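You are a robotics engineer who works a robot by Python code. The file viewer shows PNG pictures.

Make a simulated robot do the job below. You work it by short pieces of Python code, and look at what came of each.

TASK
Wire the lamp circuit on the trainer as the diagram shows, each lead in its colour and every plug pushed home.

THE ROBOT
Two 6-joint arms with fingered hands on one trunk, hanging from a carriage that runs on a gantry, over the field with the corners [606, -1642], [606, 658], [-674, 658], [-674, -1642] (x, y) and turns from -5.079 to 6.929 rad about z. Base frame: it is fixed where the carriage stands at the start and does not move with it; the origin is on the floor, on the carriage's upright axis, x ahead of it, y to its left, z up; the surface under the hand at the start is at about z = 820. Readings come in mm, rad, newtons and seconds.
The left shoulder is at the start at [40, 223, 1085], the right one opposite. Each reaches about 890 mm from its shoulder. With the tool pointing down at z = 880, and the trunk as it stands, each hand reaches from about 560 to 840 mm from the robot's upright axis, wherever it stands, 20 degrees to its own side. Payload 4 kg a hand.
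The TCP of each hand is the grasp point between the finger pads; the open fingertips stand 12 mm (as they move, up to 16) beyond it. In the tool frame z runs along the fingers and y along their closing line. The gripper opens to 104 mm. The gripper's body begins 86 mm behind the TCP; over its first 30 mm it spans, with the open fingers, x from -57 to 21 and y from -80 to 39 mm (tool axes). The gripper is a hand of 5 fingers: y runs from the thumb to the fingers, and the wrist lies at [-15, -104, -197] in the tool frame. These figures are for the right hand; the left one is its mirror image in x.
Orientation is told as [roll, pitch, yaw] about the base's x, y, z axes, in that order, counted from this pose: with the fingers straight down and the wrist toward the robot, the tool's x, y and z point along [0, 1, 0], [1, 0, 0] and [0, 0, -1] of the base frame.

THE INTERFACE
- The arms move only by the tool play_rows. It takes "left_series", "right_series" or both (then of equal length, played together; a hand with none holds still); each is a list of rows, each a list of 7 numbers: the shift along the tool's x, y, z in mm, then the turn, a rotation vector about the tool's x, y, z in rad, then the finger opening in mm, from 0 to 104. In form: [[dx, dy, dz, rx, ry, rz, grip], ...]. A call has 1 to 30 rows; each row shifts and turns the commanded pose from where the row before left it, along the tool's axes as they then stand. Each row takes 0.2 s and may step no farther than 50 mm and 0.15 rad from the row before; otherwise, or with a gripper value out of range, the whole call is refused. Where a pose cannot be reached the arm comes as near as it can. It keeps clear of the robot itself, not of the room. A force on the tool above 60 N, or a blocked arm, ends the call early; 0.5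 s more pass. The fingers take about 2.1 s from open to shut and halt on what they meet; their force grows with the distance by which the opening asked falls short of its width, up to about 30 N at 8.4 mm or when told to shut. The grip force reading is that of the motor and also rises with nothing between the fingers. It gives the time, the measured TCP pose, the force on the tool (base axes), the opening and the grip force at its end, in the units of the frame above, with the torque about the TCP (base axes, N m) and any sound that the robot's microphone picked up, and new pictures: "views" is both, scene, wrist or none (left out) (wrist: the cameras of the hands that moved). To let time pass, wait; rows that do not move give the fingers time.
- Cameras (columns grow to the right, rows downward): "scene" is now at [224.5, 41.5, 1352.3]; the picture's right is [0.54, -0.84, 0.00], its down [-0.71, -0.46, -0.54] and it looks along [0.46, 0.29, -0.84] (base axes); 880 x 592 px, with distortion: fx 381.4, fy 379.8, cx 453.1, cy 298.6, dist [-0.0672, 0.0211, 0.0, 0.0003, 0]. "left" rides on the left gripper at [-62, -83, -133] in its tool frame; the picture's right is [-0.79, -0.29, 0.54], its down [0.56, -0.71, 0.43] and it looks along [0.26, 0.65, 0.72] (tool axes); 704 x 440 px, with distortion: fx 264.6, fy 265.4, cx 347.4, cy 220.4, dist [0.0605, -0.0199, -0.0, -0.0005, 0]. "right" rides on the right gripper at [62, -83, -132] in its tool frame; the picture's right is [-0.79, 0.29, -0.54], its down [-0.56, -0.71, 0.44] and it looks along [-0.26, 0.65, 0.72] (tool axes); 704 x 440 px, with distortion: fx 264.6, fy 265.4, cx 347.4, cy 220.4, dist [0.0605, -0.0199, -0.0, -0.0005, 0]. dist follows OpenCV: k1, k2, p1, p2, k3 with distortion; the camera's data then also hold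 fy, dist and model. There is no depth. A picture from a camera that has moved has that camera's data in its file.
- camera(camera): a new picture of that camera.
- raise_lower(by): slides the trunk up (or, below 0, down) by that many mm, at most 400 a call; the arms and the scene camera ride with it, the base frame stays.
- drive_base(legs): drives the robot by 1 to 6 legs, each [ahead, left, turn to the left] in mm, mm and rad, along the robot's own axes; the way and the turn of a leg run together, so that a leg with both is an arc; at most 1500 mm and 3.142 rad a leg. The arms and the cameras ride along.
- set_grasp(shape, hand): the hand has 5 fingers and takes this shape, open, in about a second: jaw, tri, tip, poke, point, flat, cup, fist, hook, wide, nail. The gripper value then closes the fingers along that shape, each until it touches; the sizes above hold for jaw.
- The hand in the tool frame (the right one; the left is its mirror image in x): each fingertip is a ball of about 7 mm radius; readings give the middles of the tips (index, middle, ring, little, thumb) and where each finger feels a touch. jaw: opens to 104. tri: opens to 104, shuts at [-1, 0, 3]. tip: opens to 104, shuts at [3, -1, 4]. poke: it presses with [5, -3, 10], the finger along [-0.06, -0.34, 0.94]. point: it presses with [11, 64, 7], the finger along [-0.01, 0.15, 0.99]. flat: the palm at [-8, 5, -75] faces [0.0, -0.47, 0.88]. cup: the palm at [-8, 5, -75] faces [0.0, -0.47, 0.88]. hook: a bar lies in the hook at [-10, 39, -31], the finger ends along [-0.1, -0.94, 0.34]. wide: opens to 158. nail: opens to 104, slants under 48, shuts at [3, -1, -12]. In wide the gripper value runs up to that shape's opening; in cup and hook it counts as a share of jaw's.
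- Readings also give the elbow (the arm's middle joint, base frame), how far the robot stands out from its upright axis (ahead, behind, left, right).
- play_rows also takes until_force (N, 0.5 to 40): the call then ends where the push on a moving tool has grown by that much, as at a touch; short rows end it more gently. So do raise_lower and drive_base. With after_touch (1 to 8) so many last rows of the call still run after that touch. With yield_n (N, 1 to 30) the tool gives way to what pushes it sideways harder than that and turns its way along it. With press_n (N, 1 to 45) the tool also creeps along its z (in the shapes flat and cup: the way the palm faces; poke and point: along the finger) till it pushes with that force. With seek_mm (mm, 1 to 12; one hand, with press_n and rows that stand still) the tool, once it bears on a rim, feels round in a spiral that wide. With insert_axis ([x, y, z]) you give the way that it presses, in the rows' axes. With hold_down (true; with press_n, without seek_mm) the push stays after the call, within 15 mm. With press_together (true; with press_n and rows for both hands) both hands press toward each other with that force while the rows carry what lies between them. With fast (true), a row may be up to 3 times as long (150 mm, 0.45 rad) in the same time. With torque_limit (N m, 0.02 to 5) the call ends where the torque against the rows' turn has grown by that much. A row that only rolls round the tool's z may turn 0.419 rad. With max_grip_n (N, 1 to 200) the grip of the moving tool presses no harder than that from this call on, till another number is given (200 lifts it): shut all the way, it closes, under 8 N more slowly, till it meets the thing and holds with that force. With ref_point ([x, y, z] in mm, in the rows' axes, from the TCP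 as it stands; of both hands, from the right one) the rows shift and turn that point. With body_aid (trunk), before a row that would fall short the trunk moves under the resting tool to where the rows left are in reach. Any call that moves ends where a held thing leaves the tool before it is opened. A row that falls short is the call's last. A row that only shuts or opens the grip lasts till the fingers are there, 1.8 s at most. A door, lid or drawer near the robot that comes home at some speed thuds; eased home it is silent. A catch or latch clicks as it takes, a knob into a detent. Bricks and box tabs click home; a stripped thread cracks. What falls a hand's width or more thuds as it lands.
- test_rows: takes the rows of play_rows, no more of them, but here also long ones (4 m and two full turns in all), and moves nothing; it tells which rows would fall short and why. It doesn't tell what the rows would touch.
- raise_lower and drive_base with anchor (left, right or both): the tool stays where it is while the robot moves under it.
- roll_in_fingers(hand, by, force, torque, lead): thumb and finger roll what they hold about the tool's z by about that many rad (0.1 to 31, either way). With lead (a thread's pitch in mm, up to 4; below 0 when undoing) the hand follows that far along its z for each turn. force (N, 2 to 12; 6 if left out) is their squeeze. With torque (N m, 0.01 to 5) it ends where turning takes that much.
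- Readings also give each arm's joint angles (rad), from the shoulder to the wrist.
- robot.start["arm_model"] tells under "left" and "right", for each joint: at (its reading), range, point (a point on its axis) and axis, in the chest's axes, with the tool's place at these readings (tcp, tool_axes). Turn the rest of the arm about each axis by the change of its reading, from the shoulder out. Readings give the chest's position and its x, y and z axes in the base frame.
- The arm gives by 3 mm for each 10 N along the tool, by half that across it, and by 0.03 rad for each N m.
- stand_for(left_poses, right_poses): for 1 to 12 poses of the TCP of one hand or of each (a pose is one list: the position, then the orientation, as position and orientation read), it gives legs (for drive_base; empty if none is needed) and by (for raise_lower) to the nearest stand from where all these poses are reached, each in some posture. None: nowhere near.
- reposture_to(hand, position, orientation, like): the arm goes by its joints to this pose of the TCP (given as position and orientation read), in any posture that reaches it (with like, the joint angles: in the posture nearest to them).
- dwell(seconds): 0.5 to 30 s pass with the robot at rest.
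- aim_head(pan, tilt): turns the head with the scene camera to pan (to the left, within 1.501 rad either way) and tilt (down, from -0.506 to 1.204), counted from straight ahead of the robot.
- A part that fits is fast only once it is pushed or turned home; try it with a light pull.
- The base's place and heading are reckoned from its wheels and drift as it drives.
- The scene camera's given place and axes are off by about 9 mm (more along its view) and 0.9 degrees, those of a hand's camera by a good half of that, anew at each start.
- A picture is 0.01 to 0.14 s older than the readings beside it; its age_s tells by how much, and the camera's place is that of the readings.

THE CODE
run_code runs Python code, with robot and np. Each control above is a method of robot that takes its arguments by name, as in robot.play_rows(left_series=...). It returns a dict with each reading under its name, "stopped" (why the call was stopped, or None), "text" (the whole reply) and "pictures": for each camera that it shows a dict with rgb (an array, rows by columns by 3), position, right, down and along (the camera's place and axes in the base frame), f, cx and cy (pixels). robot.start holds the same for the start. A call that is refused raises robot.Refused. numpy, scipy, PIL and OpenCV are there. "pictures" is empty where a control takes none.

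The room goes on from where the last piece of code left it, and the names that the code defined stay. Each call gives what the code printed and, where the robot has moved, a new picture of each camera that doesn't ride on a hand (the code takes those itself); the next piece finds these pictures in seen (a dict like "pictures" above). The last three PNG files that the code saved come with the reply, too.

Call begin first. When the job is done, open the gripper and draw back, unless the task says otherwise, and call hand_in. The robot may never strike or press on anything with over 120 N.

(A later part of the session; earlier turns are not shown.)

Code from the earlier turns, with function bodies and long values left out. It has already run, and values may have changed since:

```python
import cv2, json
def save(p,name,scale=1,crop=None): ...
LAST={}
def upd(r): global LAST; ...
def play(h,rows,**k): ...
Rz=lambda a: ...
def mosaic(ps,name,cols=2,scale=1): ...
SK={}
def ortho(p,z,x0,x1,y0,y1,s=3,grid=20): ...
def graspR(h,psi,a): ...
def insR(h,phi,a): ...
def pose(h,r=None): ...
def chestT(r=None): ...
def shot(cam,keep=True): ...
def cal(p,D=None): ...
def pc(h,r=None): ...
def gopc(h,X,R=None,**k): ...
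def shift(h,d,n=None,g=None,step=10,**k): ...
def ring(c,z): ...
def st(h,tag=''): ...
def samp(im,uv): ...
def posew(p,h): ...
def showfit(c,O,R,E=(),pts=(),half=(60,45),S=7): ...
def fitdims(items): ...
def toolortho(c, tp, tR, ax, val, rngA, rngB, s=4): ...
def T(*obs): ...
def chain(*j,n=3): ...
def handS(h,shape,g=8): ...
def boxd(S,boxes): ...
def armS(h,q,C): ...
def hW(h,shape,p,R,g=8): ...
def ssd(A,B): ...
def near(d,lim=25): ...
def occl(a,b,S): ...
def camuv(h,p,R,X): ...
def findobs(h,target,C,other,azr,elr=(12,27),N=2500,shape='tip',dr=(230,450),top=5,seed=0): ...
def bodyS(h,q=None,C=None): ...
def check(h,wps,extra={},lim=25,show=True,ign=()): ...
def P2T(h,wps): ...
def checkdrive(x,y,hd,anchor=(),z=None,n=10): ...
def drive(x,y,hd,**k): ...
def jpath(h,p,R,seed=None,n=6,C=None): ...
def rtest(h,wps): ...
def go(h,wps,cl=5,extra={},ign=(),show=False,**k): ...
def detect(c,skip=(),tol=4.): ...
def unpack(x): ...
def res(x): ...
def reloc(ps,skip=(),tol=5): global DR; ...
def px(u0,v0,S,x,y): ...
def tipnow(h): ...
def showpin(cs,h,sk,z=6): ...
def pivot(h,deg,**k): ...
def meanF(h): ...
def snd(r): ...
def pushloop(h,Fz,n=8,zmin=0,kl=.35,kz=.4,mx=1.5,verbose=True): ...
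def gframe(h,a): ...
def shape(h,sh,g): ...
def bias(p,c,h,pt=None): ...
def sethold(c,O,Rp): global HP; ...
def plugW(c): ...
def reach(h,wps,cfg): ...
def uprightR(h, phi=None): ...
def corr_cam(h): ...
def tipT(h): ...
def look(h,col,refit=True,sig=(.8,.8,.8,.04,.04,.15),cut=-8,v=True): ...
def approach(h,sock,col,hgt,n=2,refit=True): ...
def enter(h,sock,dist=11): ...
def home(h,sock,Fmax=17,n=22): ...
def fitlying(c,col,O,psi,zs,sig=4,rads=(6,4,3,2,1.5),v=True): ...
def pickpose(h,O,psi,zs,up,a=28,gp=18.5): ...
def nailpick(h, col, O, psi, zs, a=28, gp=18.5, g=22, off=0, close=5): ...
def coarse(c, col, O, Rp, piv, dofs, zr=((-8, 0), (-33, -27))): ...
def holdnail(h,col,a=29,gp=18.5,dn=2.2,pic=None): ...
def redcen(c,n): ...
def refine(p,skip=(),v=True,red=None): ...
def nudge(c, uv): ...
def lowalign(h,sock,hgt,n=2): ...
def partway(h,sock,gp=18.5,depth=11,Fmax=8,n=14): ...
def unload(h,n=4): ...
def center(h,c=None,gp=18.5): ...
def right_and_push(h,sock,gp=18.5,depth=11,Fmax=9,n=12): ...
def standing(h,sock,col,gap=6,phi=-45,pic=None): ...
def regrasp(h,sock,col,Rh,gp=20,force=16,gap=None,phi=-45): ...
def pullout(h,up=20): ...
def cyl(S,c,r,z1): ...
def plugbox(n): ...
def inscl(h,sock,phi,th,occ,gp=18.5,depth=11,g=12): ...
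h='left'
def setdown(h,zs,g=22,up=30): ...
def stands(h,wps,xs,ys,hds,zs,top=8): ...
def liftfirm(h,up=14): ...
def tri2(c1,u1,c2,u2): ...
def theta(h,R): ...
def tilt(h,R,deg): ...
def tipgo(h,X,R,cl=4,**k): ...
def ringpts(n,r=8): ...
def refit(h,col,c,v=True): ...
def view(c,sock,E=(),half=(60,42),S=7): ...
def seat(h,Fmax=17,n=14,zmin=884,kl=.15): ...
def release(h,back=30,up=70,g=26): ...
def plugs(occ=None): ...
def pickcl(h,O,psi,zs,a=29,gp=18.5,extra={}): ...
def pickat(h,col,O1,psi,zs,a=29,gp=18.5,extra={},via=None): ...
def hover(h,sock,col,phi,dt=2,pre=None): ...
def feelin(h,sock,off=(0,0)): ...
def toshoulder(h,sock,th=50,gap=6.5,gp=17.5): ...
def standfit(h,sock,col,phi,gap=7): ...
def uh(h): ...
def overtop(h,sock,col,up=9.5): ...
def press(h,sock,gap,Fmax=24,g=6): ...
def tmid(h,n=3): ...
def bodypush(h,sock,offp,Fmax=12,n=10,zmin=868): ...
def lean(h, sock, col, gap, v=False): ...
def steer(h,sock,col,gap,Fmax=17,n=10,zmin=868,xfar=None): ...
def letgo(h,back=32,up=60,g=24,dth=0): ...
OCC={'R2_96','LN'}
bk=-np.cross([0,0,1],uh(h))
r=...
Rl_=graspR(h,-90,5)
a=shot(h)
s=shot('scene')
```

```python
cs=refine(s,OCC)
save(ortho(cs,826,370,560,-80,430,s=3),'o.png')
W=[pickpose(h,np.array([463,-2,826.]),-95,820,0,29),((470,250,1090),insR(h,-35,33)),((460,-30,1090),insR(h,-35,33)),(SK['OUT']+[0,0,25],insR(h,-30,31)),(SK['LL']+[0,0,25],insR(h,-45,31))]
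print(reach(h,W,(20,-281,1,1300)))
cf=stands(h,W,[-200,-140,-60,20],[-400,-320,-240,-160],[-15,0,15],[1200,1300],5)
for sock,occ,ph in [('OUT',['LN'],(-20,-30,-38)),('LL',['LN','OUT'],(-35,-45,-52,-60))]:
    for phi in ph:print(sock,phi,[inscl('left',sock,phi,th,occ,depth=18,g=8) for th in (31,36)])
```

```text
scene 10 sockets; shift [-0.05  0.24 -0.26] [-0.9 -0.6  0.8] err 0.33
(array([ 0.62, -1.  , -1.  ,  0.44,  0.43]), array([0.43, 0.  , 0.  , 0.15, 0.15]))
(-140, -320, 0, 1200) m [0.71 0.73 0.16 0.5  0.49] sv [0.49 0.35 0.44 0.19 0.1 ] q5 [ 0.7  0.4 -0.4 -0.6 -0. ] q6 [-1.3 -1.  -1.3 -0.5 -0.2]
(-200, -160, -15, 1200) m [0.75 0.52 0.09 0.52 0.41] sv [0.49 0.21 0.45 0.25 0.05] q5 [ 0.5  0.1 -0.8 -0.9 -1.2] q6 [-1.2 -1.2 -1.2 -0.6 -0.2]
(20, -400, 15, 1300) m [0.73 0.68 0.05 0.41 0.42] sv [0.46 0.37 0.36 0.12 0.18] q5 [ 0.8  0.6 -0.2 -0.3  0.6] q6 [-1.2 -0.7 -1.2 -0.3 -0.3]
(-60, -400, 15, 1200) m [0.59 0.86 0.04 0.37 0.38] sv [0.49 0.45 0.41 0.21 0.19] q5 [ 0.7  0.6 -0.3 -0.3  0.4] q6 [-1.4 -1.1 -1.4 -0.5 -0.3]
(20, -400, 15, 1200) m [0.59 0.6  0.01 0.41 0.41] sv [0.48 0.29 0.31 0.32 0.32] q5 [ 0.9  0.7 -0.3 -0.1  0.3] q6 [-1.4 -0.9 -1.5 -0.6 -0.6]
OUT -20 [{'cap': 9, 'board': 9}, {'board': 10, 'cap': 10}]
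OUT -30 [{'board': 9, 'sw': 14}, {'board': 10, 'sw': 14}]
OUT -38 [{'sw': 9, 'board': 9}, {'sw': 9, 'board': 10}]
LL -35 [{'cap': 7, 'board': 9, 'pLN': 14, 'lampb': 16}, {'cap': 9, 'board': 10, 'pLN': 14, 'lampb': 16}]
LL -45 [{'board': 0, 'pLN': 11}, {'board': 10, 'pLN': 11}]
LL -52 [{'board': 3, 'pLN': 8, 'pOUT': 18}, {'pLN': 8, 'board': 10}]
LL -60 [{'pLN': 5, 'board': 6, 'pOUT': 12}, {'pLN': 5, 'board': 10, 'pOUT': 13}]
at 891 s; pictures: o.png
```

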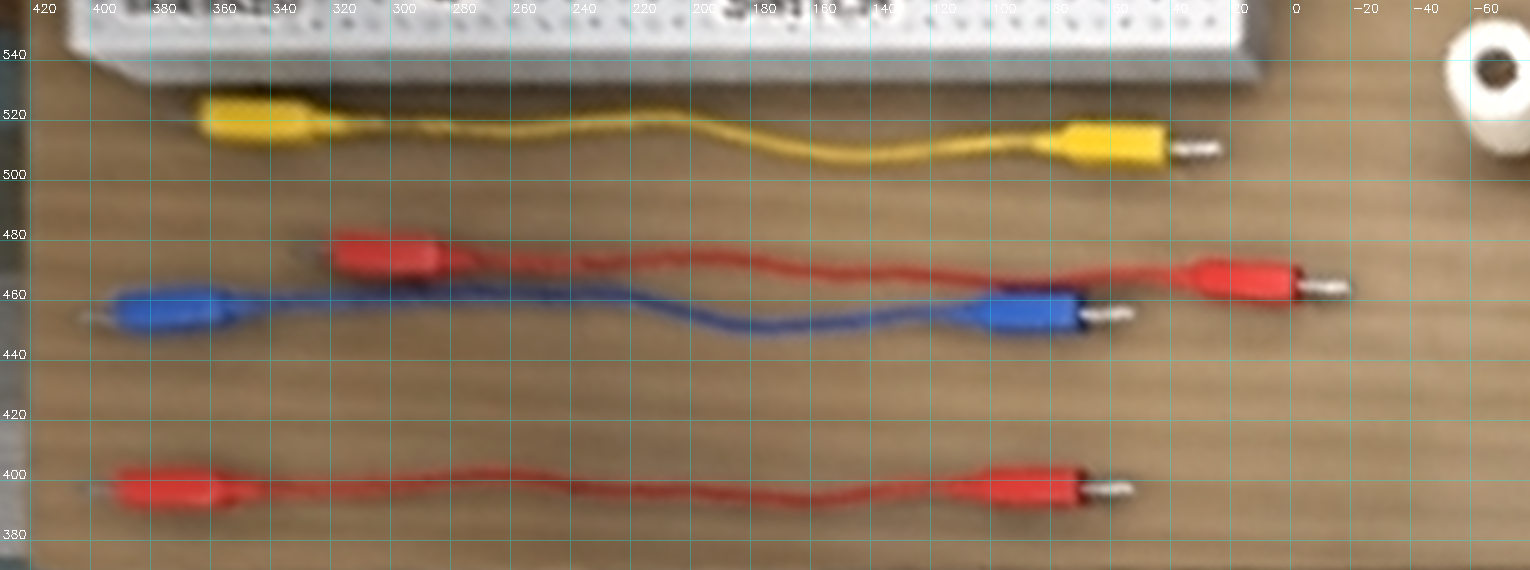

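```python
LY={'y1R':(505,517,22,84,820,832),'bR':(449,462,51,113,820,832),'r2R':(391,403,51,113,820,832)}
print(pickcl(h,[465,-3,826],-92,820,29,extra=LY))
Rp_=graspR(h,-92,29)
for tl in (0,20,35):
    Rt=Rz(-15)@tilt(h,Rp_,-tl)
    W=[(X,Rt) for X in [(468,60,900),(472,200,1050),(475,250,1115),(465,-55,1115),(465,25,1020)]]
    print(tl,theta(h,Rt),Rt@gframe(h,29)[1],reach(h,W,(20,-281,1,1300)),reach(h,W,(-60,-380,8,1260)))
W=[pickpose(h,np.array([463,-2,826.]),-95,820,0,29),(SK['OUT']+[0,0,25],insR(h,-30,31)),(SK['LL']+[0,0,25],insR(h,-45,34))]
print(reach(h,W,(-60,-380,8,1260)))
```

```text
{'y1R': -8, 'bR': -7, 'table': 0, 'board': 10}
0 60.937095530698976 [-0.29 -0.96 -0.  ] (array([0.57, 0.73, 0.82, 0.12, 0.29]), array([0.39, 0.05, 0.06, 0.23, 0.25])) (array([ 0.56,  0.31, -1.  ,  0.08,  0.34]), array([0.41, 0.2 , 0.  , 0.41, 0.43]))
20 80.78224298351535 [-0.27 -0.9  -0.34] (array([ 0.44, -1.  , -1.  , -1.  ,  0.18]), array([0.36, 0.  , 0.  , 0.  , 0.23])) (array([ 0.6 ,  0.41,  0.33, -1.  ,  0.29]), array([0.5 , 0.34, 0.25, 0.  , 0.41]))
35 83.6766016670087 [-0.24 -0.78 -0.57] (array([ 0.41, -1.  , -1.  , -1.  ,  0.17]), array([0.38, 0.  , 0.  , 0.  , 0.25])) (array([ 0.66,  0.5 ,  0.42, -1.  ,  0.3 ]), array([0.49, 0.39, 0.34, 0.  , 0.4 ]))
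(array([0.77, 0.48, 0.47]), array([0.46, 0.13, 0.17]))
at 891 s; pictures: none, as the robot has not moved
```

```python
print(pickcl(h,[465,-3,826],-92,820,5,14,extra=LY),pickcl(h,[452,-45,826],-92,820,29,extra=LY),pickcl(h,[460,-35,826],-92,820,29,extra=LY))
Rt=Rz(-15)@tilt(h,Rp_,-10)
W=[pickpose(h,np.array([455,-45,826.]),-92,820,0,29),((472,200,1110),Rt),((460,-70,1110),Rt),(SK['OUT']+[0,0,25],insR(h,-30,31)),(SK['LL']+[0,0,25],insR(h,-48,34))]
cf=stands(h,W,[-200,-150,-100,-50,0],[-450,-400,-350,-300,-250,-200],[-15,0,15],[1200,1280,1360],6)
```

```text
{'table': -1, 'y1R': 0, 'board': 10, 'bR': 11} {'table': 0, 'bR': 4} {'bR': -1, 'table': 0, 'y1R': 15, 'board': 18}
(-150, -350, -15, 1200) m [0.72 0.39 0.31 0.92 0.89] sv [0.35 0.13 0.22 0.26 0.22] q5 [ 0.9  1.4  1.1 -0.4  0.3] q6 [-0.9 -1.6 -1.7 -0.6 -0.4]
(-50, -400, 0, 1280) m [0.83 0.41 0.27 0.69 0.69] sv [0.41 0.22 0.28 0.12 0.19] q5 [ 0.8  1.3  1.  -0.6  0.6] q6 [-1.  -1.6 -1.7 -0.3 -0.4]
(-150, -350, -15, 1280) m [0.91 0.71 0.5  0.88 0.63] sv [0.35 0.11 0.2  0.12 0.1 ] q5 [ 0.9  1.6  1.1 -0.9  0.6] q6 [-0.8 -1.3 -1.4 -0.3 -0.2]
(0, -400, 0, 1200) m [0.48 0.4  0.24 0.79 0.77] sv [0.32 0.15 0.17 0.31 0.33] q5 [ 0.9  1.6  1.3 -0.3  0.4] q6 [-1.  -1.6 -1.7 -0.6 -0.6]
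(-50, -450, 0, 1280) m [0.93 0.33 0.45 0.77 0.78] sv [0.37 0.16 0.25 0.09 0.16] q5 [ 1.   1.1  1.2 -0.5  0.9] q6 [-1.  -1.7 -1.6 -0.2 -0.4]
(-150, -400, -15, 1200) m [0.8  0.26 0.53 1.02 0.84] sv [0.28 0.09 0.14 0.22 0.19] q5 [ 1.1  1.   1.3 -0.3  0.6] q6 [-0.8 -1.7 -1.5 -0.5 -0.4]
at 891 s; pictures: none, as the robot has not moved
```

```python
def lybox(x,y,sg,zs=820):  # plug lying along y, face at y, pin toward sg
    b=sorted([y,y-sg*44]);p=sorted([y,y+sg*18])
    return (x-6,x+6,b[0],b[1],zs,zs+12),(x-2,x+2,p[0],p[1],zs,zs+8)
LY={}
for n,(x,y) in {'y1R':(511,39.5),'bR':(455.7,68.7),'r2R':(397,69)}.items(): LY[n],LY[n+'p']=lybox(x,y,-1)
print([(a_,gp,pickcl(h,[465,-3,826],-92,820,a_,gp,extra=LY)) for a_ in (-5,5) for gp in (10,14)],pickcl(h,[450,-52,826],-92,820,29,extra=LY))
go(h,P2T(h,[((540,160,1060),graspR(h,-92,5))]),cl=10,show=True,extra=plugs())
def moveto(x,y,hd,z=None,anchor=None):
    C=chestT();an=() if anchor is None else (anchor,)
    assert checkdrive(x,y,hd,anchor=an,z=z)
    k={} if anchor is None else {'anchor':anchor}
    if z is not None and z>C[0][2]+8: upd(robot.raise_lower(by=float(z-C[0][2]),**k))
    drive(x,y,hd,**k);C=chestT()
    if z is not None and z<C[0][2]-8: upd(robot.raise_lower(by=float(z-C[0][2]),**k))
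    upd(robot.dwell(seconds=.5));print(chestT()[0])
moveto(-50,-400,0,1255)
a=shot(h);s=shot('scene');reloc([s,a],OCC);save(a,'a.png',1.5);st(h)
```

```text
[(-5, 10, {'table': -1, 'y1Rp': 6, 'board': 11, 'y1R': 20}), (-5, 14, {'table': -1, 'y1Rp': 3, 'board': 10, 'y1R': 18}), (5, 10, {'table': -1, 'y1Rp': 5, 'board': 10, 'y1R': 16, 'bR': 17, 'bRp': 17}), (5, 14, {'table': -1, 'y1Rp': 2, 'board': 10, 'y1R': 14, 'bRp': 16, 'bR': 16})] {'table': 0, 'bRp': 11, 'cap': 19}
ok  m0.47 e0.000 sv0.29 [ 0.3  0.7  2.   0.7 -1.5  0.5] {}
drive ok margin 9.00 {}
base [ -47.61 -399.24 1305.3 ] 0.1 None
[ -49.21 -399.35 1255.6 ]
drift [0.21 0.71] -0.0 [4, 2] res 0.31 0.23
 pc [ 478.83   33.77 1010.38] F [-0.06 -0.02  0.03] g 25.1 0.1 tips [[500.1, 33.4, 1010.3], [458.8, 34.0, 1010.7]] touch None
at 895 s; pictures: scene, a.png
```

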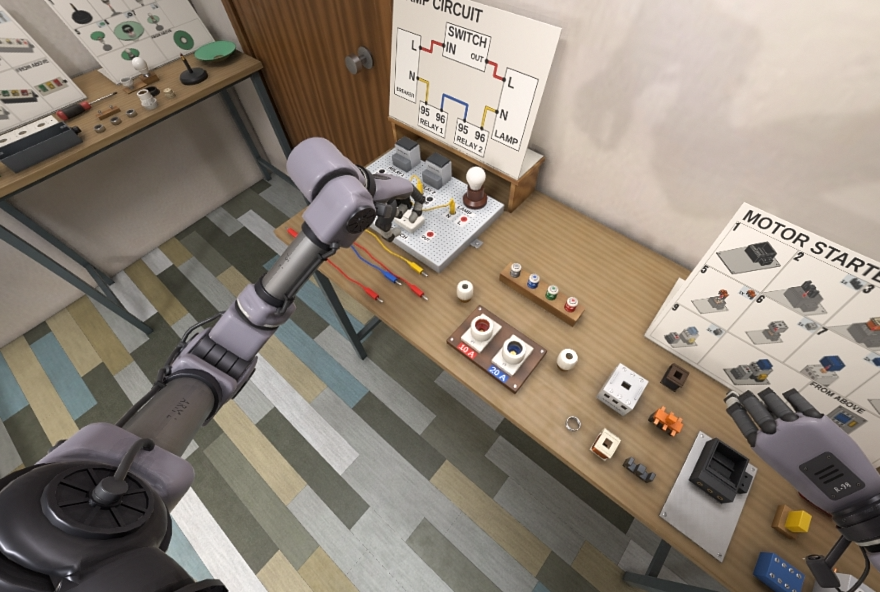

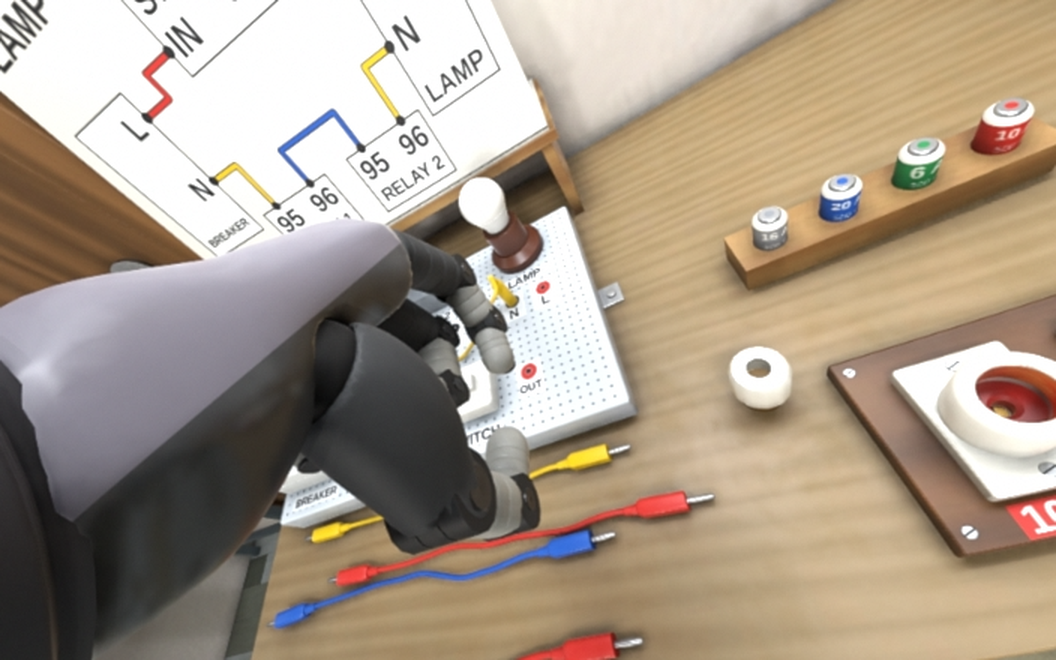

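```python
def relocate(h,col,O,psi,zs,O2,psi2,zs2,a=5,gp=12,lift=16,extra={}):
    O,psi,im=pickat(h,col,O,psi,zs,a=a,gp=gp,extra=extra)
    assert nailpick(h,col,O,psi,zs,a=a,gp=gp,g=22)
    shift(h,(0,0,lift),step=4);play(h,[[0,0,0,0,0,0,0]]*2,max_grip_n=12);st(h,'lifted')
    assert LAST[h+'_grip_width']>3
    X,R=pickpose(h,np.array(O2,float),psi2,zs2,0,a,gp);X[2]=max(pc(h)[2],zs2+18)
    go(h,P2T(h,[(X,R)]),cl=3,step=6,astep=.05,extra=plugs())
    setdown(h,zs2)
relocate(h,'r',[465,-3,826],-92,820,[454,-54,826],-93,820,a=5,gp=11,extra=LY)
O1,psi,im=pickat(h,'r',[453,-54,826],-93,820,extra=LY);print(pickcl(h,O1,psi,820,extra=LY));a=shot(h)
save(np.hstack([im,cv2.resize(np.asarray(a['rgb']),(1008,630))]),'a.png')
```

```text
lying plug face [463.95  -0.72 826.13] psi -95.6 61
lying plug face [463.94  -0.79 826.  ] psi -95.5 63
down pc [466.82   9.36 827.99] F [-0.9  0.1  0.5] g 20.4 0.0 tips [[485.1, 8.4, 827.9], [449.0, 10.6, 828.2]] touch [(4, [449.0, 10.2, 821.1])] stopped in row 11 (left hand): the force on the tool changed by as much as was asked; the commanded pose now lies on the row's line, as far along as the tool got 
closed pc [466.12  10.66 827.19] F [-0.69 -0.69  2.54] g 7.5 5.3 tips [[475.6, 8.8, 827.2], [453.1, 12.7, 827.4]] touch [(0, [470.2, 10.1, 826.8]), (4, [456.8, 11.5, 824.7])]  
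lifted pc [465.92  11.86 841.49] F [-0.28 -0.05 -0.04] g 7.2 12.0 tips [[474.3, 9.7, 842.2], [454.5, 13.8, 842.0]] touch [(0, [470.6, 11.8, 841.8]), (4, [458.9, 13.7, 843.3])]  
down pc [456.06 -43.68 826.88] F [-0.8 -0.2  0.1] g 5.6 11.9 tips [[465.3, -44.9, 827.3], [444.1, -43.3, 826.7]] touch [(0, [460.4, -44.0, 826.5]), (4, [448.9, -43.2, 826.7])] stopped in row 17 (left hand): the force on the tool changed by as much as was asked; the commanded pose now lies on the row's line, as far along as the tool got 
open pc [455.96 -43.58 827.08] F [0.1  0.08 1.07] g 25.5 0.0 tips [[476.6, -44.4, 827.5], [435.7, -44.1, 827.5]] touch [(4, [434.7, -44.1, 819.0])]  
lying plug face [453.07 -58.23 826.  ] psi -93.9 62
{'table': 0, 'cap': 11, 'bRp': 17}
at 922 s; pictures: scene, a.png
```

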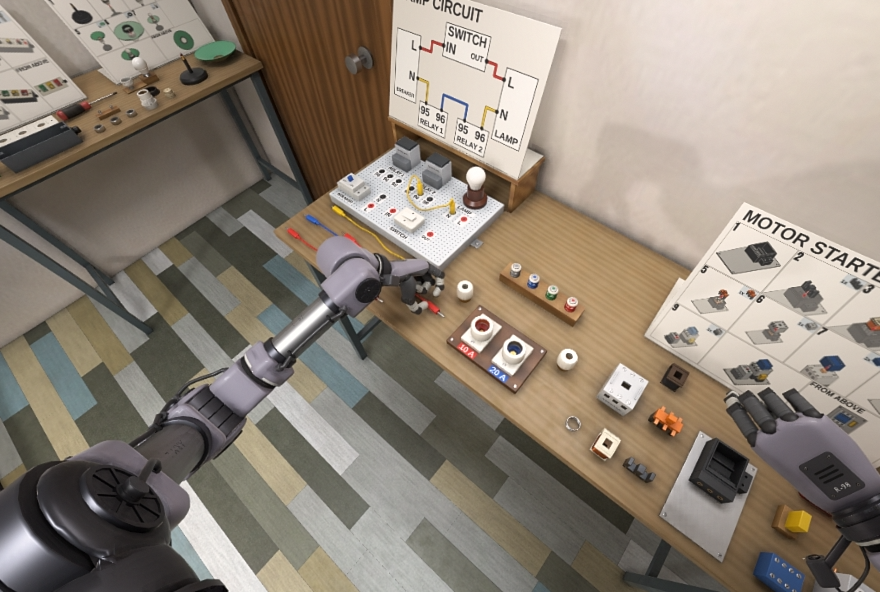

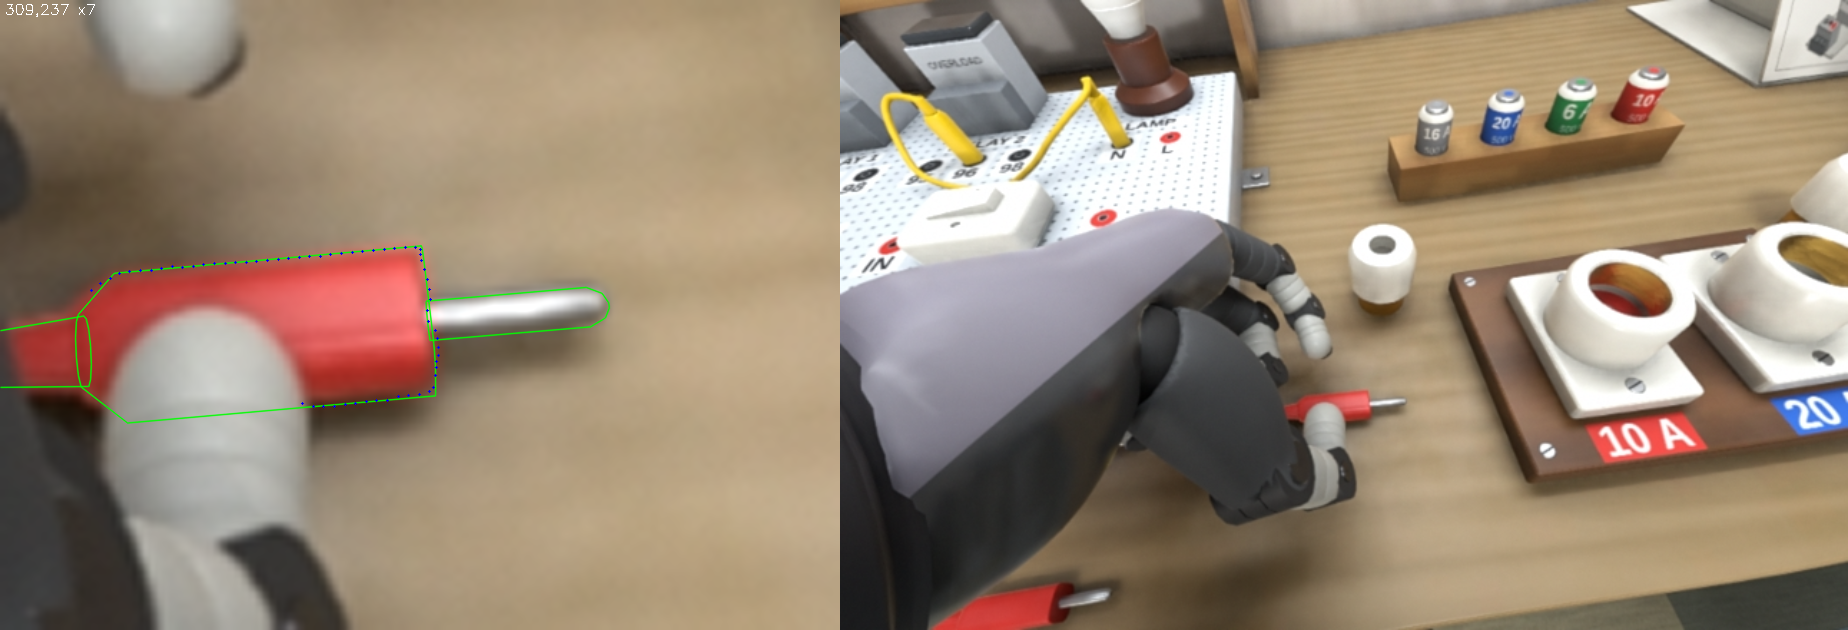

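```python
def pickfull(h,col,O1,psi,zs,a=29,gp=18.5):
    assert nailpick(h,col,O1,psi,zs,a=a,gp=gp,g=22)
    liftfirm(h);upd(robot.dwell(seconds=.5));p=shot(h)
    c,O,Rp,E=holdnail(h,col,a,gp,pic=p)
    save(np.hstack([showfit(c,O,Rp,E),cv2.resize(np.asarray(p['rgb']),(1008,630))]),'a.png');print(O,Rp[:,2],'gp %.1f'%((O-pc(h))@Rp[:,2]))
pickfull(h,'r',O1,psi,820)
```

```text
lying plug face [453.08 -58.26 826.  ] psi -93.6 62
down pc [455.08 -38.87 828.77] F [-0.3  0.   1.1] g 23.1 0.0 tips [[475.7, -39.7, 829.2], [436.6, -37.9, 830.1]] touch [(4, [442.4, -37.2, 820.5])] stopped in row 10 (left hand): the force on the tool changed by as much as was asked; the commanded pose now lies on the row's line, as far along as the tool got 
closed pc [453.78 -38.37 827.47] F [-0.77 -0.44  3.06] g 7.7 4.6 tips [[463.1, -39.7, 828.1], [440.4, -37.1, 828.2]] touch [(0, [458.6, -39.3, 827.4]), (4, [445.8, -37.4, 824.8])]  
lifted pc [454.18 -38.87 840.17] F [ 0.5  0.2 -0.6] g 6.1 2.8 tips [[464.0, -41.5, 839.9], [441.1, -36.4, 840.3]] touch [(0, [459.7, -40.4, 839.8]), (4, [446.6, -38.4, 840.3])]  
firm pc [454.08 -38.77 840.27] F [-0.01 -0.11 -0.12] g 4.9 13.9 tips [[462.4, -40.2, 840.2], [440.4, -35.8, 839.0]] touch [(0, [459.0, -40.9, 838.3]), (4, [446.6, -39.2, 838.1])]  
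fit d [-0.27  0.02  0.09] [ 0.01  0.05 14.54] sd [0.11 0.15 0.1 ] [0.65 0.31 1.28] n [93] med 0.07
[450.1  -55.01 838.03] [-0.2  -0.98 -0.  ] gp 16.7
at 933 s; pictures: scene, a.png
```

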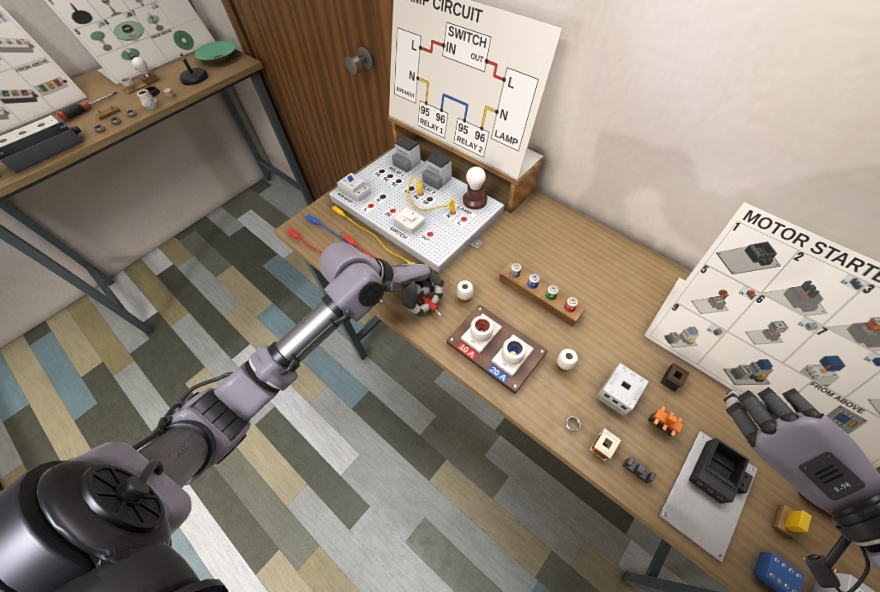

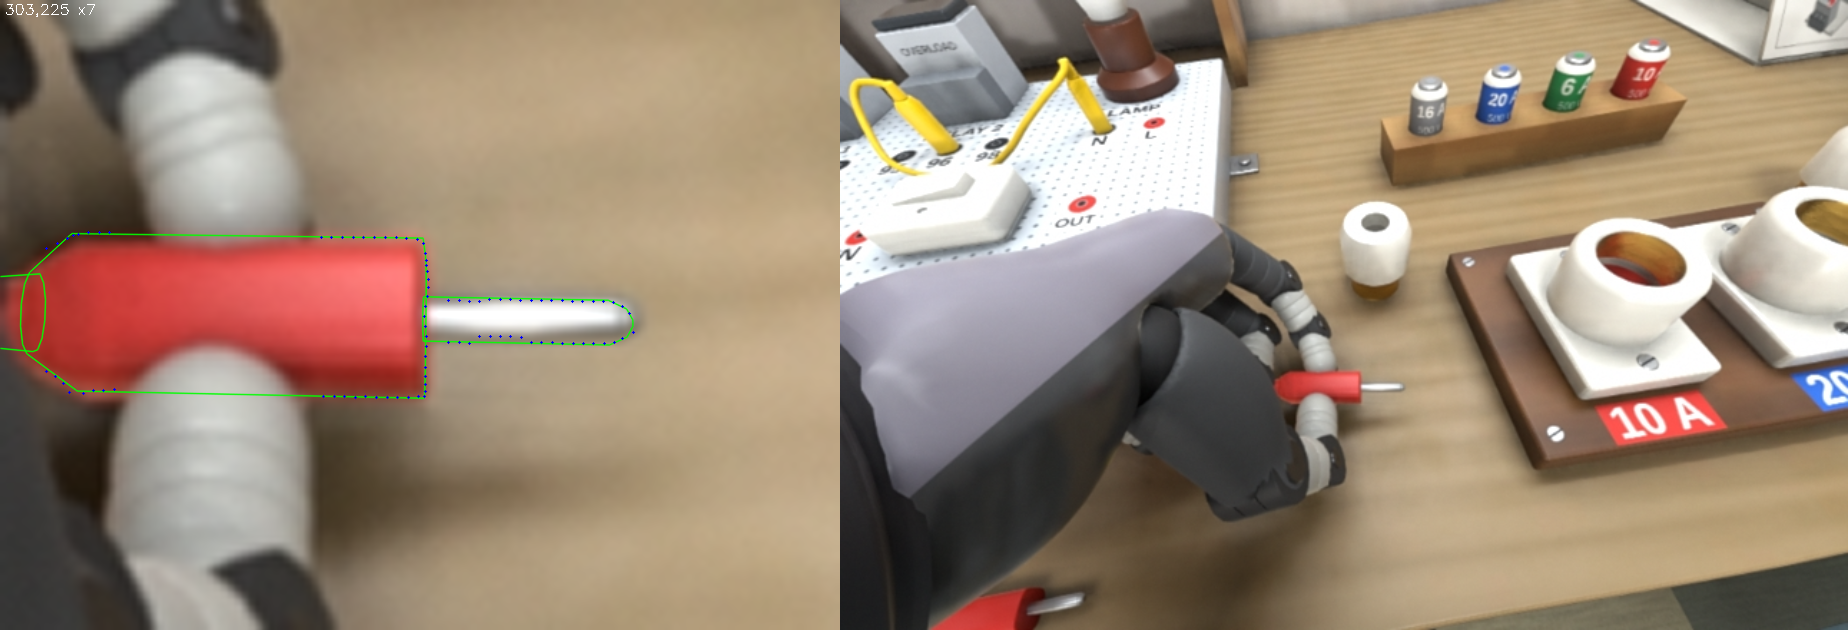

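```python
R0_=pose(h)[1];Rt=Rz(-15)@tilt(h,Rp_,-10)
w=[((456,-20,900),R0_),((462,50,990),Rt),((468,130,1060),Rt),((472,190,1100),Rt),((470,200,1135),Rt)]
go(h,P2T(h,w),cl=5,show=True,step=14,astep=.08,extra=plugs())
upd(robot.dwell(seconds=1.5));st(h);a=shot(h);s=shot('scene')
save(a,'a.png',1.5);save(s,'s.png',4,(250,100,520,330))
```

```text
ok  m0.62 e0.000 sv0.39 [ 0.1  0.7  1.9  0.9 -1.2  0.6] {'cap': 18}
ok  m0.63 e0.000 sv0.27 [ 0.2  1.   1.8  1.2 -1.3  0.3] {}
ok  m0.59 e0.000 sv0.23 [ 0.4  1.1  1.6  1.4 -1.4  0.1] {}
ok  m0.39 e0.000 sv0.23 [ 0.7  1.   1.3  1.3 -1.6 -0.1] {}
ok  m0.29 e0.000 sv0.22 [ 0.9  1.   1.2  1.3 -1.7 -0.1] {}
 pc [ 469.72  198.95 1133.7 ] F [-0.14  0.06 -0.31] g 4.5 13.7 tips [[477.5, 195.7, 1133.5], [458.7, 203.2, 1133.4]] touch [(0, [473.5, 196.7, 1132.7]), (4, [461.4, 199.6, 1132.6])]
at 943 s; pictures: scene, a.png, s.png
```

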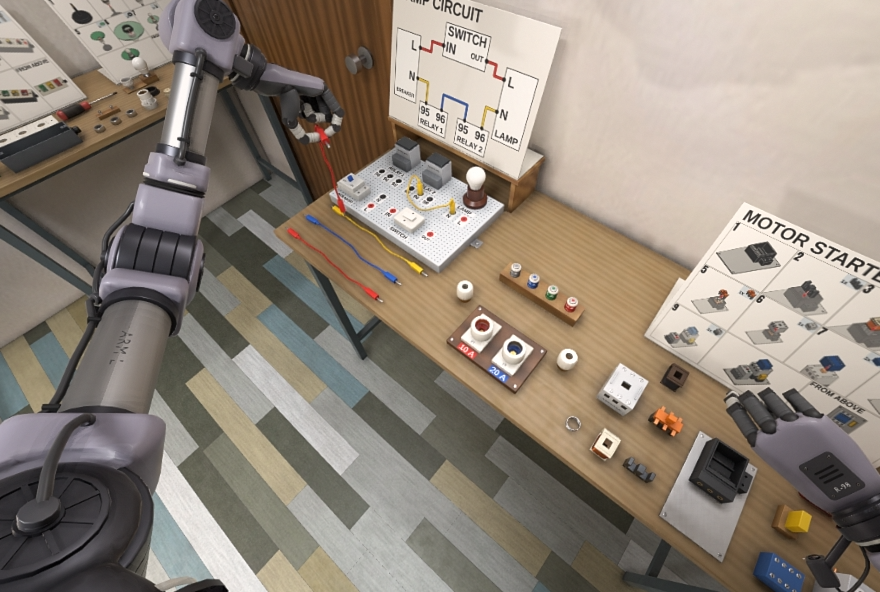

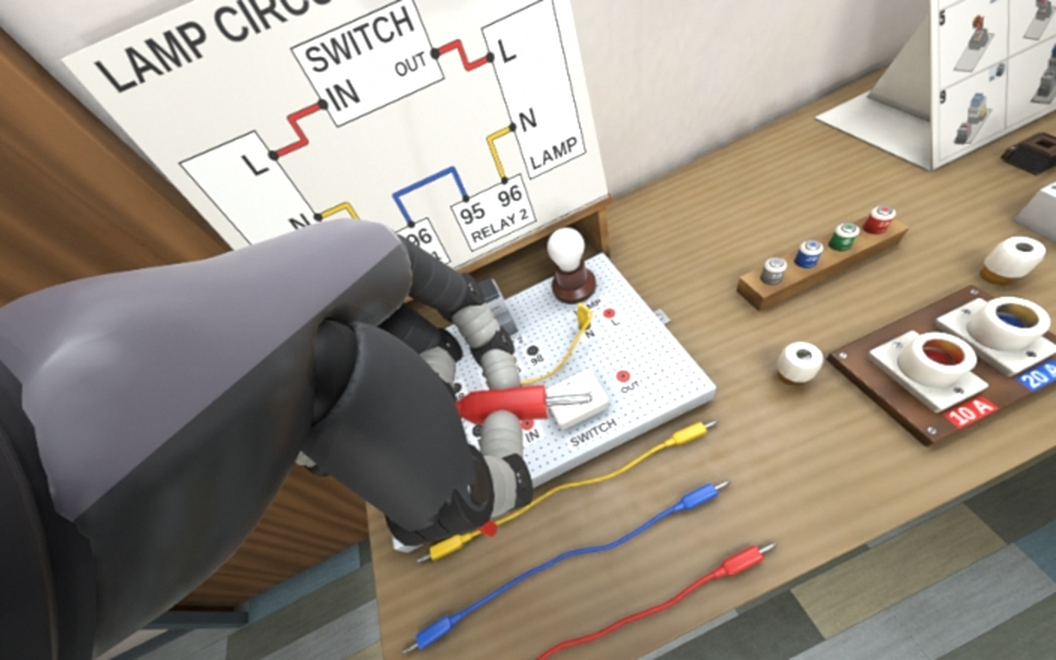

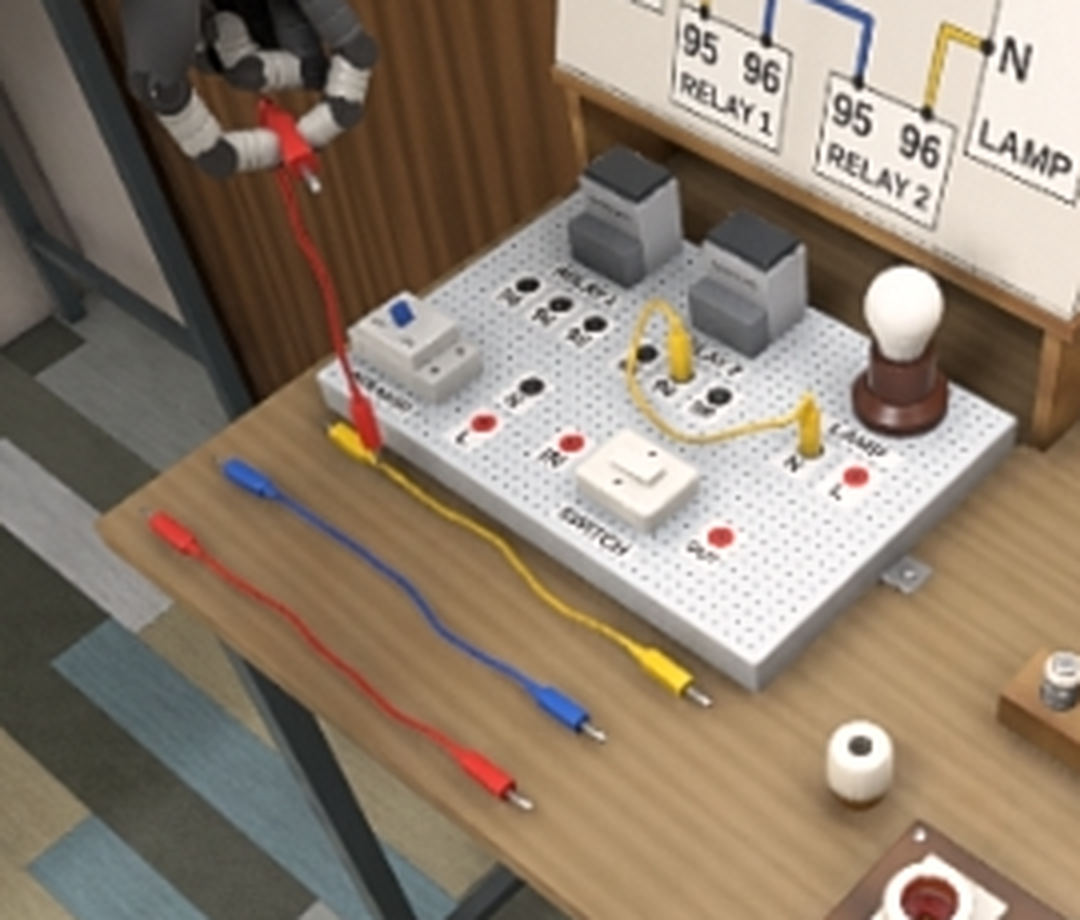

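```python
cs=refine(s,OCC);ca=cal(a)
f,e=tri2(cs,(250+372/4-.4,100+447/4-.4),ca,(489/1.5,529/1.5));print(f,e,f-pc(h))
O,Rp=plugW(ca);print('root',O-Rp[:,2]*44-pc(h))
```

```text
scene 10 sockets; shift [ 0.19  0.07 -0.2 ] [-0.3  0.4 -0.8] err 0.15
[501.75 282.44 873.77] 1.4966168345132909 [  32.03   83.5  -259.93]
root [11.2  24.59  3.27]
at 943 s; pictures: none, as the robot has not moved
```

```python
go(h,P2T(h,[((440,60,1150),Rt),((420,-148,1140),Rt)]),cl=5,show=True,step=12,extra=plugs())
upd(robot.dwell(seconds=2));a=shot(h);s=shot('scene');st(h)
save(a,'a.png',1.5);save(s,'s.png',4,(300,150,570,380))
```

```text
ok  m0.34 e0.000 sv0.15 [ 0.5  1.3  1.9  1.5 -1.4  0.4] {}
BAD m0.00 e0.191 sv0.15 [ 0.6  0.4  2.3  0.9 -2.   0.7] {}
ok  m0.34 e0.000 sv0.15 [ 0.5  1.3  1.9  1.5 -1.4  0.4] {}
BAD m0.00 e0.191 sv0.15 [ 0.6  0.4  2.3  0.9 -2.   0.7] {}
Traceback (most recent call last):
  File "code149", line 1, in <module>
    go(h,P2T(h,[((440,60,1150),Rt),((420,-148,1140),Rt)]),cl=5,show=True,step=12,extra=plugs())
    ~~^^^^^^^^^^^^^^^^^^^^^^^^^^^^^^^^^^^^^^^^^^^^^^^^^^^^^^^^^^^^^^^^^^^^^^^^^^^^^^^^^^^^^^^^^
  File "code45", line 13, in go
    check(h,wps,extra,ign=ign);raise RuntimeError('path not ok')
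                               ^^^^^^^^^^^^^^^^^^^^^^^^^^^^^^^^^
RuntimeError: path not ok
at 943 s; pictures: none, as the robot has not moved
```

```python
W=[((420,-148,1140),Rt),((420,-148,1095),Rt),((430,-50,1010),Rt),(SK['OUT']+[0,0,20],insR(h,-30,31)),pickpose(h,np.array([455,-45,826.]),-92,820,0,29),(SK['LL']+[0,0,20],insR(h,-48,34))]
cf=stands(h,W,[-200,-160,-120,-80,-40],[-600,-550,-500,-450,-400],[-15,-5,5,15],[1220,1280,1340],6)
```

```text
(-80, -400, -5, 1280) m [0.12 0.2  0.41 0.78 0.87 0.77] sv [0.21 0.22 0.19 0.1  0.38 0.15] q5 [ 1.   0.9  1.1 -0.7  0.9  0.7] q6 [-1.9 -1.8 -1.1 -0.3 -0.9 -0.3]
(-80, -450, -5, 1280) m [0.25 0.25 0.51 0.87 0.97 0.65] sv [0.15 0.16 0.04 0.05 0.34 0.11] q5 [ 1.2  1.1  1.3 -0.8  1.1  1.1] q6 [-1.5 -1.4 -0.7 -0.2 -0.9 -0.3]
(-120, -450, -5, 1220) m [0.09 0.21 0.61 0.85 0.97 0.46] sv [0.27 0.26 0.22 0.15 0.37 0.07] q5 [ 1.1  1.1  1.2 -0.3  1.   1.1] q6 [-1.9 -1.8 -1.3 -0.3 -1.  -0.4]
(-40, -500, 5, 1220) m [0.07 0.18 0.58 0.78 0.86 0.74] sv [0.26 0.25 0.25 0.21 0.4  0.18] q5 [1.2 1.2 1.3 0.  1.1 1. ] q6 [-1.9 -1.8 -1.4 -0.4 -1.1 -0.5]
(-40, -400, -5, 1340) m [0.07 0.1  0.37 0.85 0.91 0.78] sv [0.14 0.18 0.13 0.07 0.33 0.11] q5 [ 1.   0.8  1.  -1.5  0.9  0.9] q6 [-1.6 -1.5 -0.8 -0.2 -0.8 -0.2]
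(-40, -450, 5, 1280) m [0.01 0.1  0.51 0.67 0.91 0.69] sv [0.25 0.26 0.31 0.09 0.41 0.14] q5 [ 1.   0.9  1.1 -0.4  0.9  1. ] q6 [-2.  -1.9 -1.4 -0.2 -1.1 -0.4]
at 943 s; pictures: none, as the robot has not moved
```

```python
W[0]=((420,-148,1122),Rt)
for cfg in [(-60,-490,2,1240),(-55,-500,3,1235),(-70,-480,0,1240)]:print(reach(h,W,cfg))
go(h,P2T(h,[((445,90,1135),Rt)]),cl=5,show=True,step=12,extra=plugs())
moveto(-55,-500,3,1240);st(h)
a=shot(h);s=shot('scene');reloc([s,a],OCC)
go(h,P2T(h,[((420,-148,1120),Rt)]),cl=5,show=True,step=10,extra=plugs())
upd(robot.dwell(seconds=2));a=shot(h);s=shot('scene');st(h)
save(a,'a.png',1.5);save(s,'s.png',4,(270,100,540,330))
```

```text
(array([0.21, 0.28, 0.59, 0.8 , 0.93, 0.59]), array([0.25, 0.24, 0.24, 0.16, 0.38, 0.12]))
(array([0.2 , 0.27, 0.61, 0.8 , 0.91, 0.56]), array([0.25, 0.25, 0.25, 0.17, 0.38, 0.11]))
(array([0.24, 0.31, 0.58, 0.82, 0.96, 0.63]), array([0.23, 0.23, 0.21, 0.15, 0.38, 0.13]))
ok  m0.35 e0.000 sv0.16 [ 0.4  1.3  1.8  1.5 -1.4  0.3] {}
drive ok margin 9.00 {}
base [ -54.92 -498.26 1255.2 ] 2.8 None
[ -55.32 -498.76 1241.4 ]
 pc [ 416.19   13.05 1121.1 ] F [ 0.48 -0.25 -0.78] g 4.5 13.4 tips [[424.1, 10.2, 1120.9], [404.9, 16.7, 1120.8]] touch [(0, [421.9, 11.7, 1120.0]), (4, [408.8, 13.8, 1118.8])]  
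drift [-0.09 -0.03] 0.12 [9, 0] res 0.4 0.07
ok  m0.23 e0.000 sv0.16 [ 0.6  0.8  2.2  1.2 -1.8  0.6] {}
 pc [ 420.67 -148.83 1121.01] F [ 0.16  0.04 -0.16] g 4.5 13.8 tips [[428.9, -152.9, 1121.9], [409.6, -144.6, 1120.8]] touch [(0, [424.7, -150.7, 1119.7]), (4, [413.3, -148.5, 1119.9])]
at 955 s; pictures: scene, a.png, s.png
```

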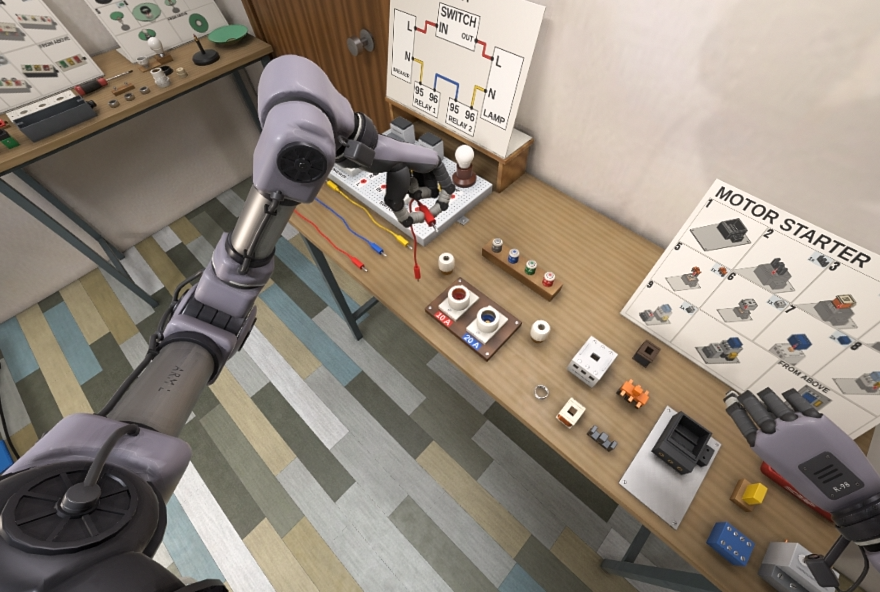

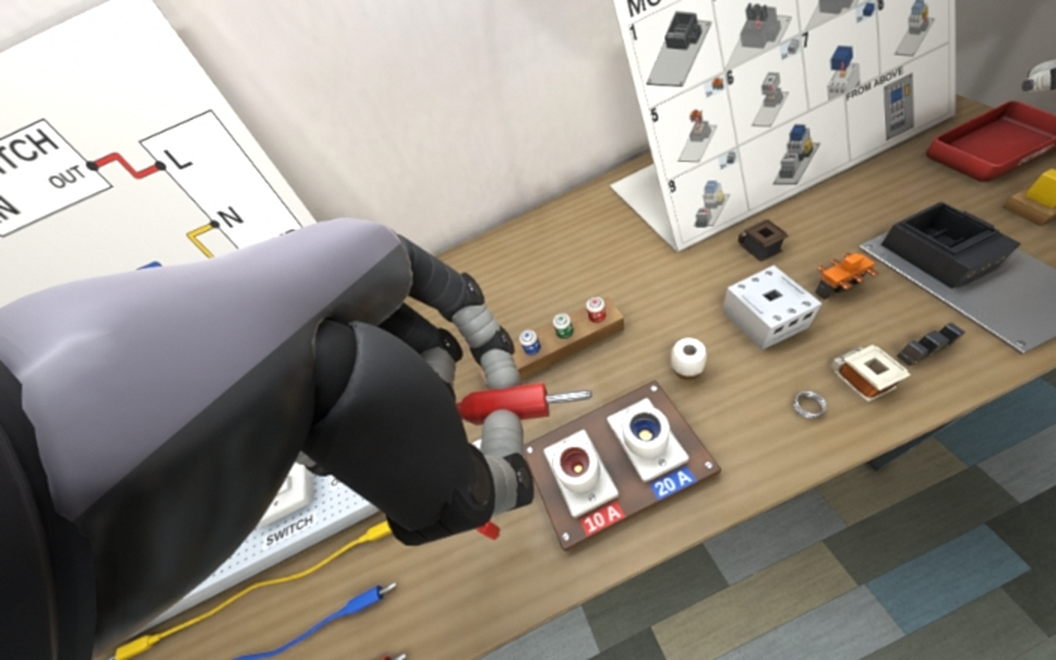

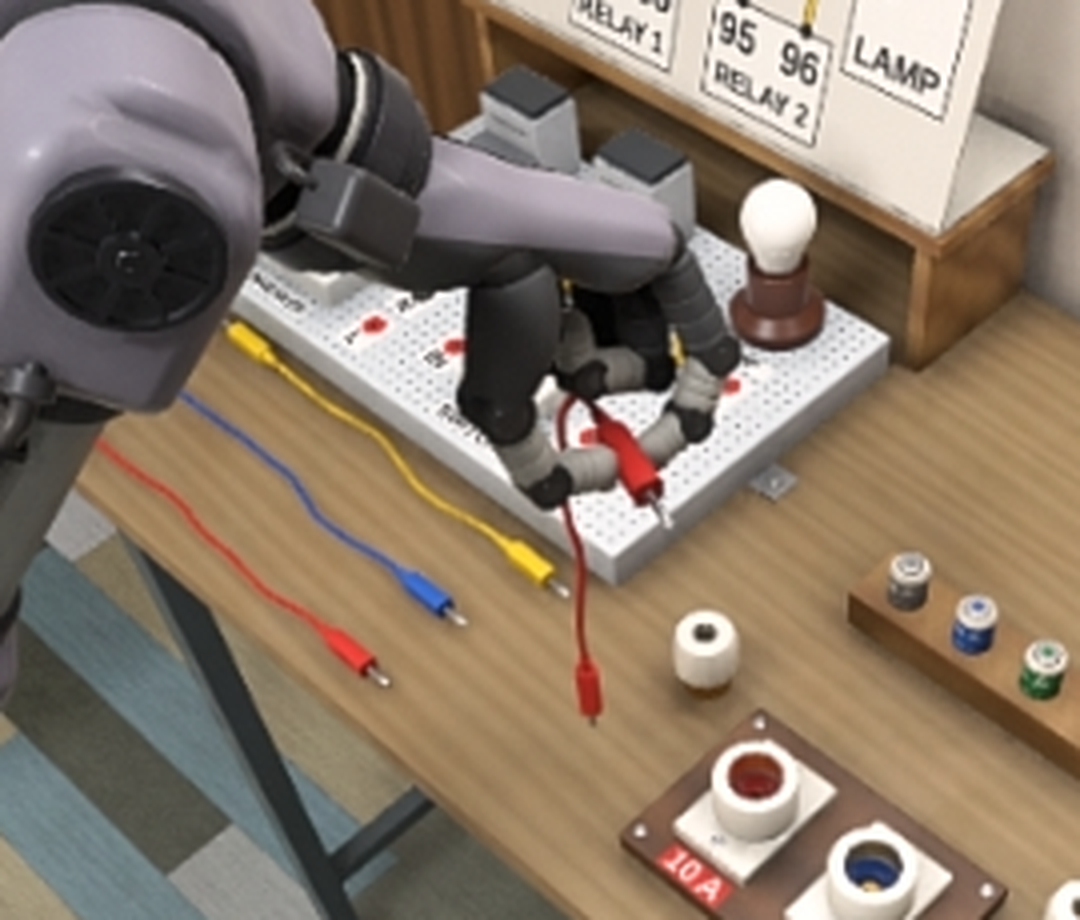

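```python
cs=cal(s);ca=cal(a)
f,e=tri2(cs,(270+590/4-.4,100+712/4-.4),ca,(495/1.5,535/1.5));print(f,e,f-pc(h))
tip=f-[0,0,18];d=np.array([452,-68,820])-tip;X0=pc(h)+d;print(X0)
assert np.linalg.norm(d[:2])<45
pics=[]
for X in [X0+[0,0,6],X0+[0,22,-12],X0+[0,55,-45],X0+[4,85,-95]]:
    go(h,P2T(h,[(X,Rt)]),cl=5,step=7);upd(robot.dwell(seconds=.5));pics.append(np.asarray(shot('scene')['rgb'])[170:320,330:490])
mosaic(pics,'a.png',4,3)
```

```text
[443.36 -68.93 864.43] 0.053048506255100124 [  22.69   79.9  -256.58]
[ 429.31 -147.9  1094.58]
at 964 s; pictures: scene, a.png
```

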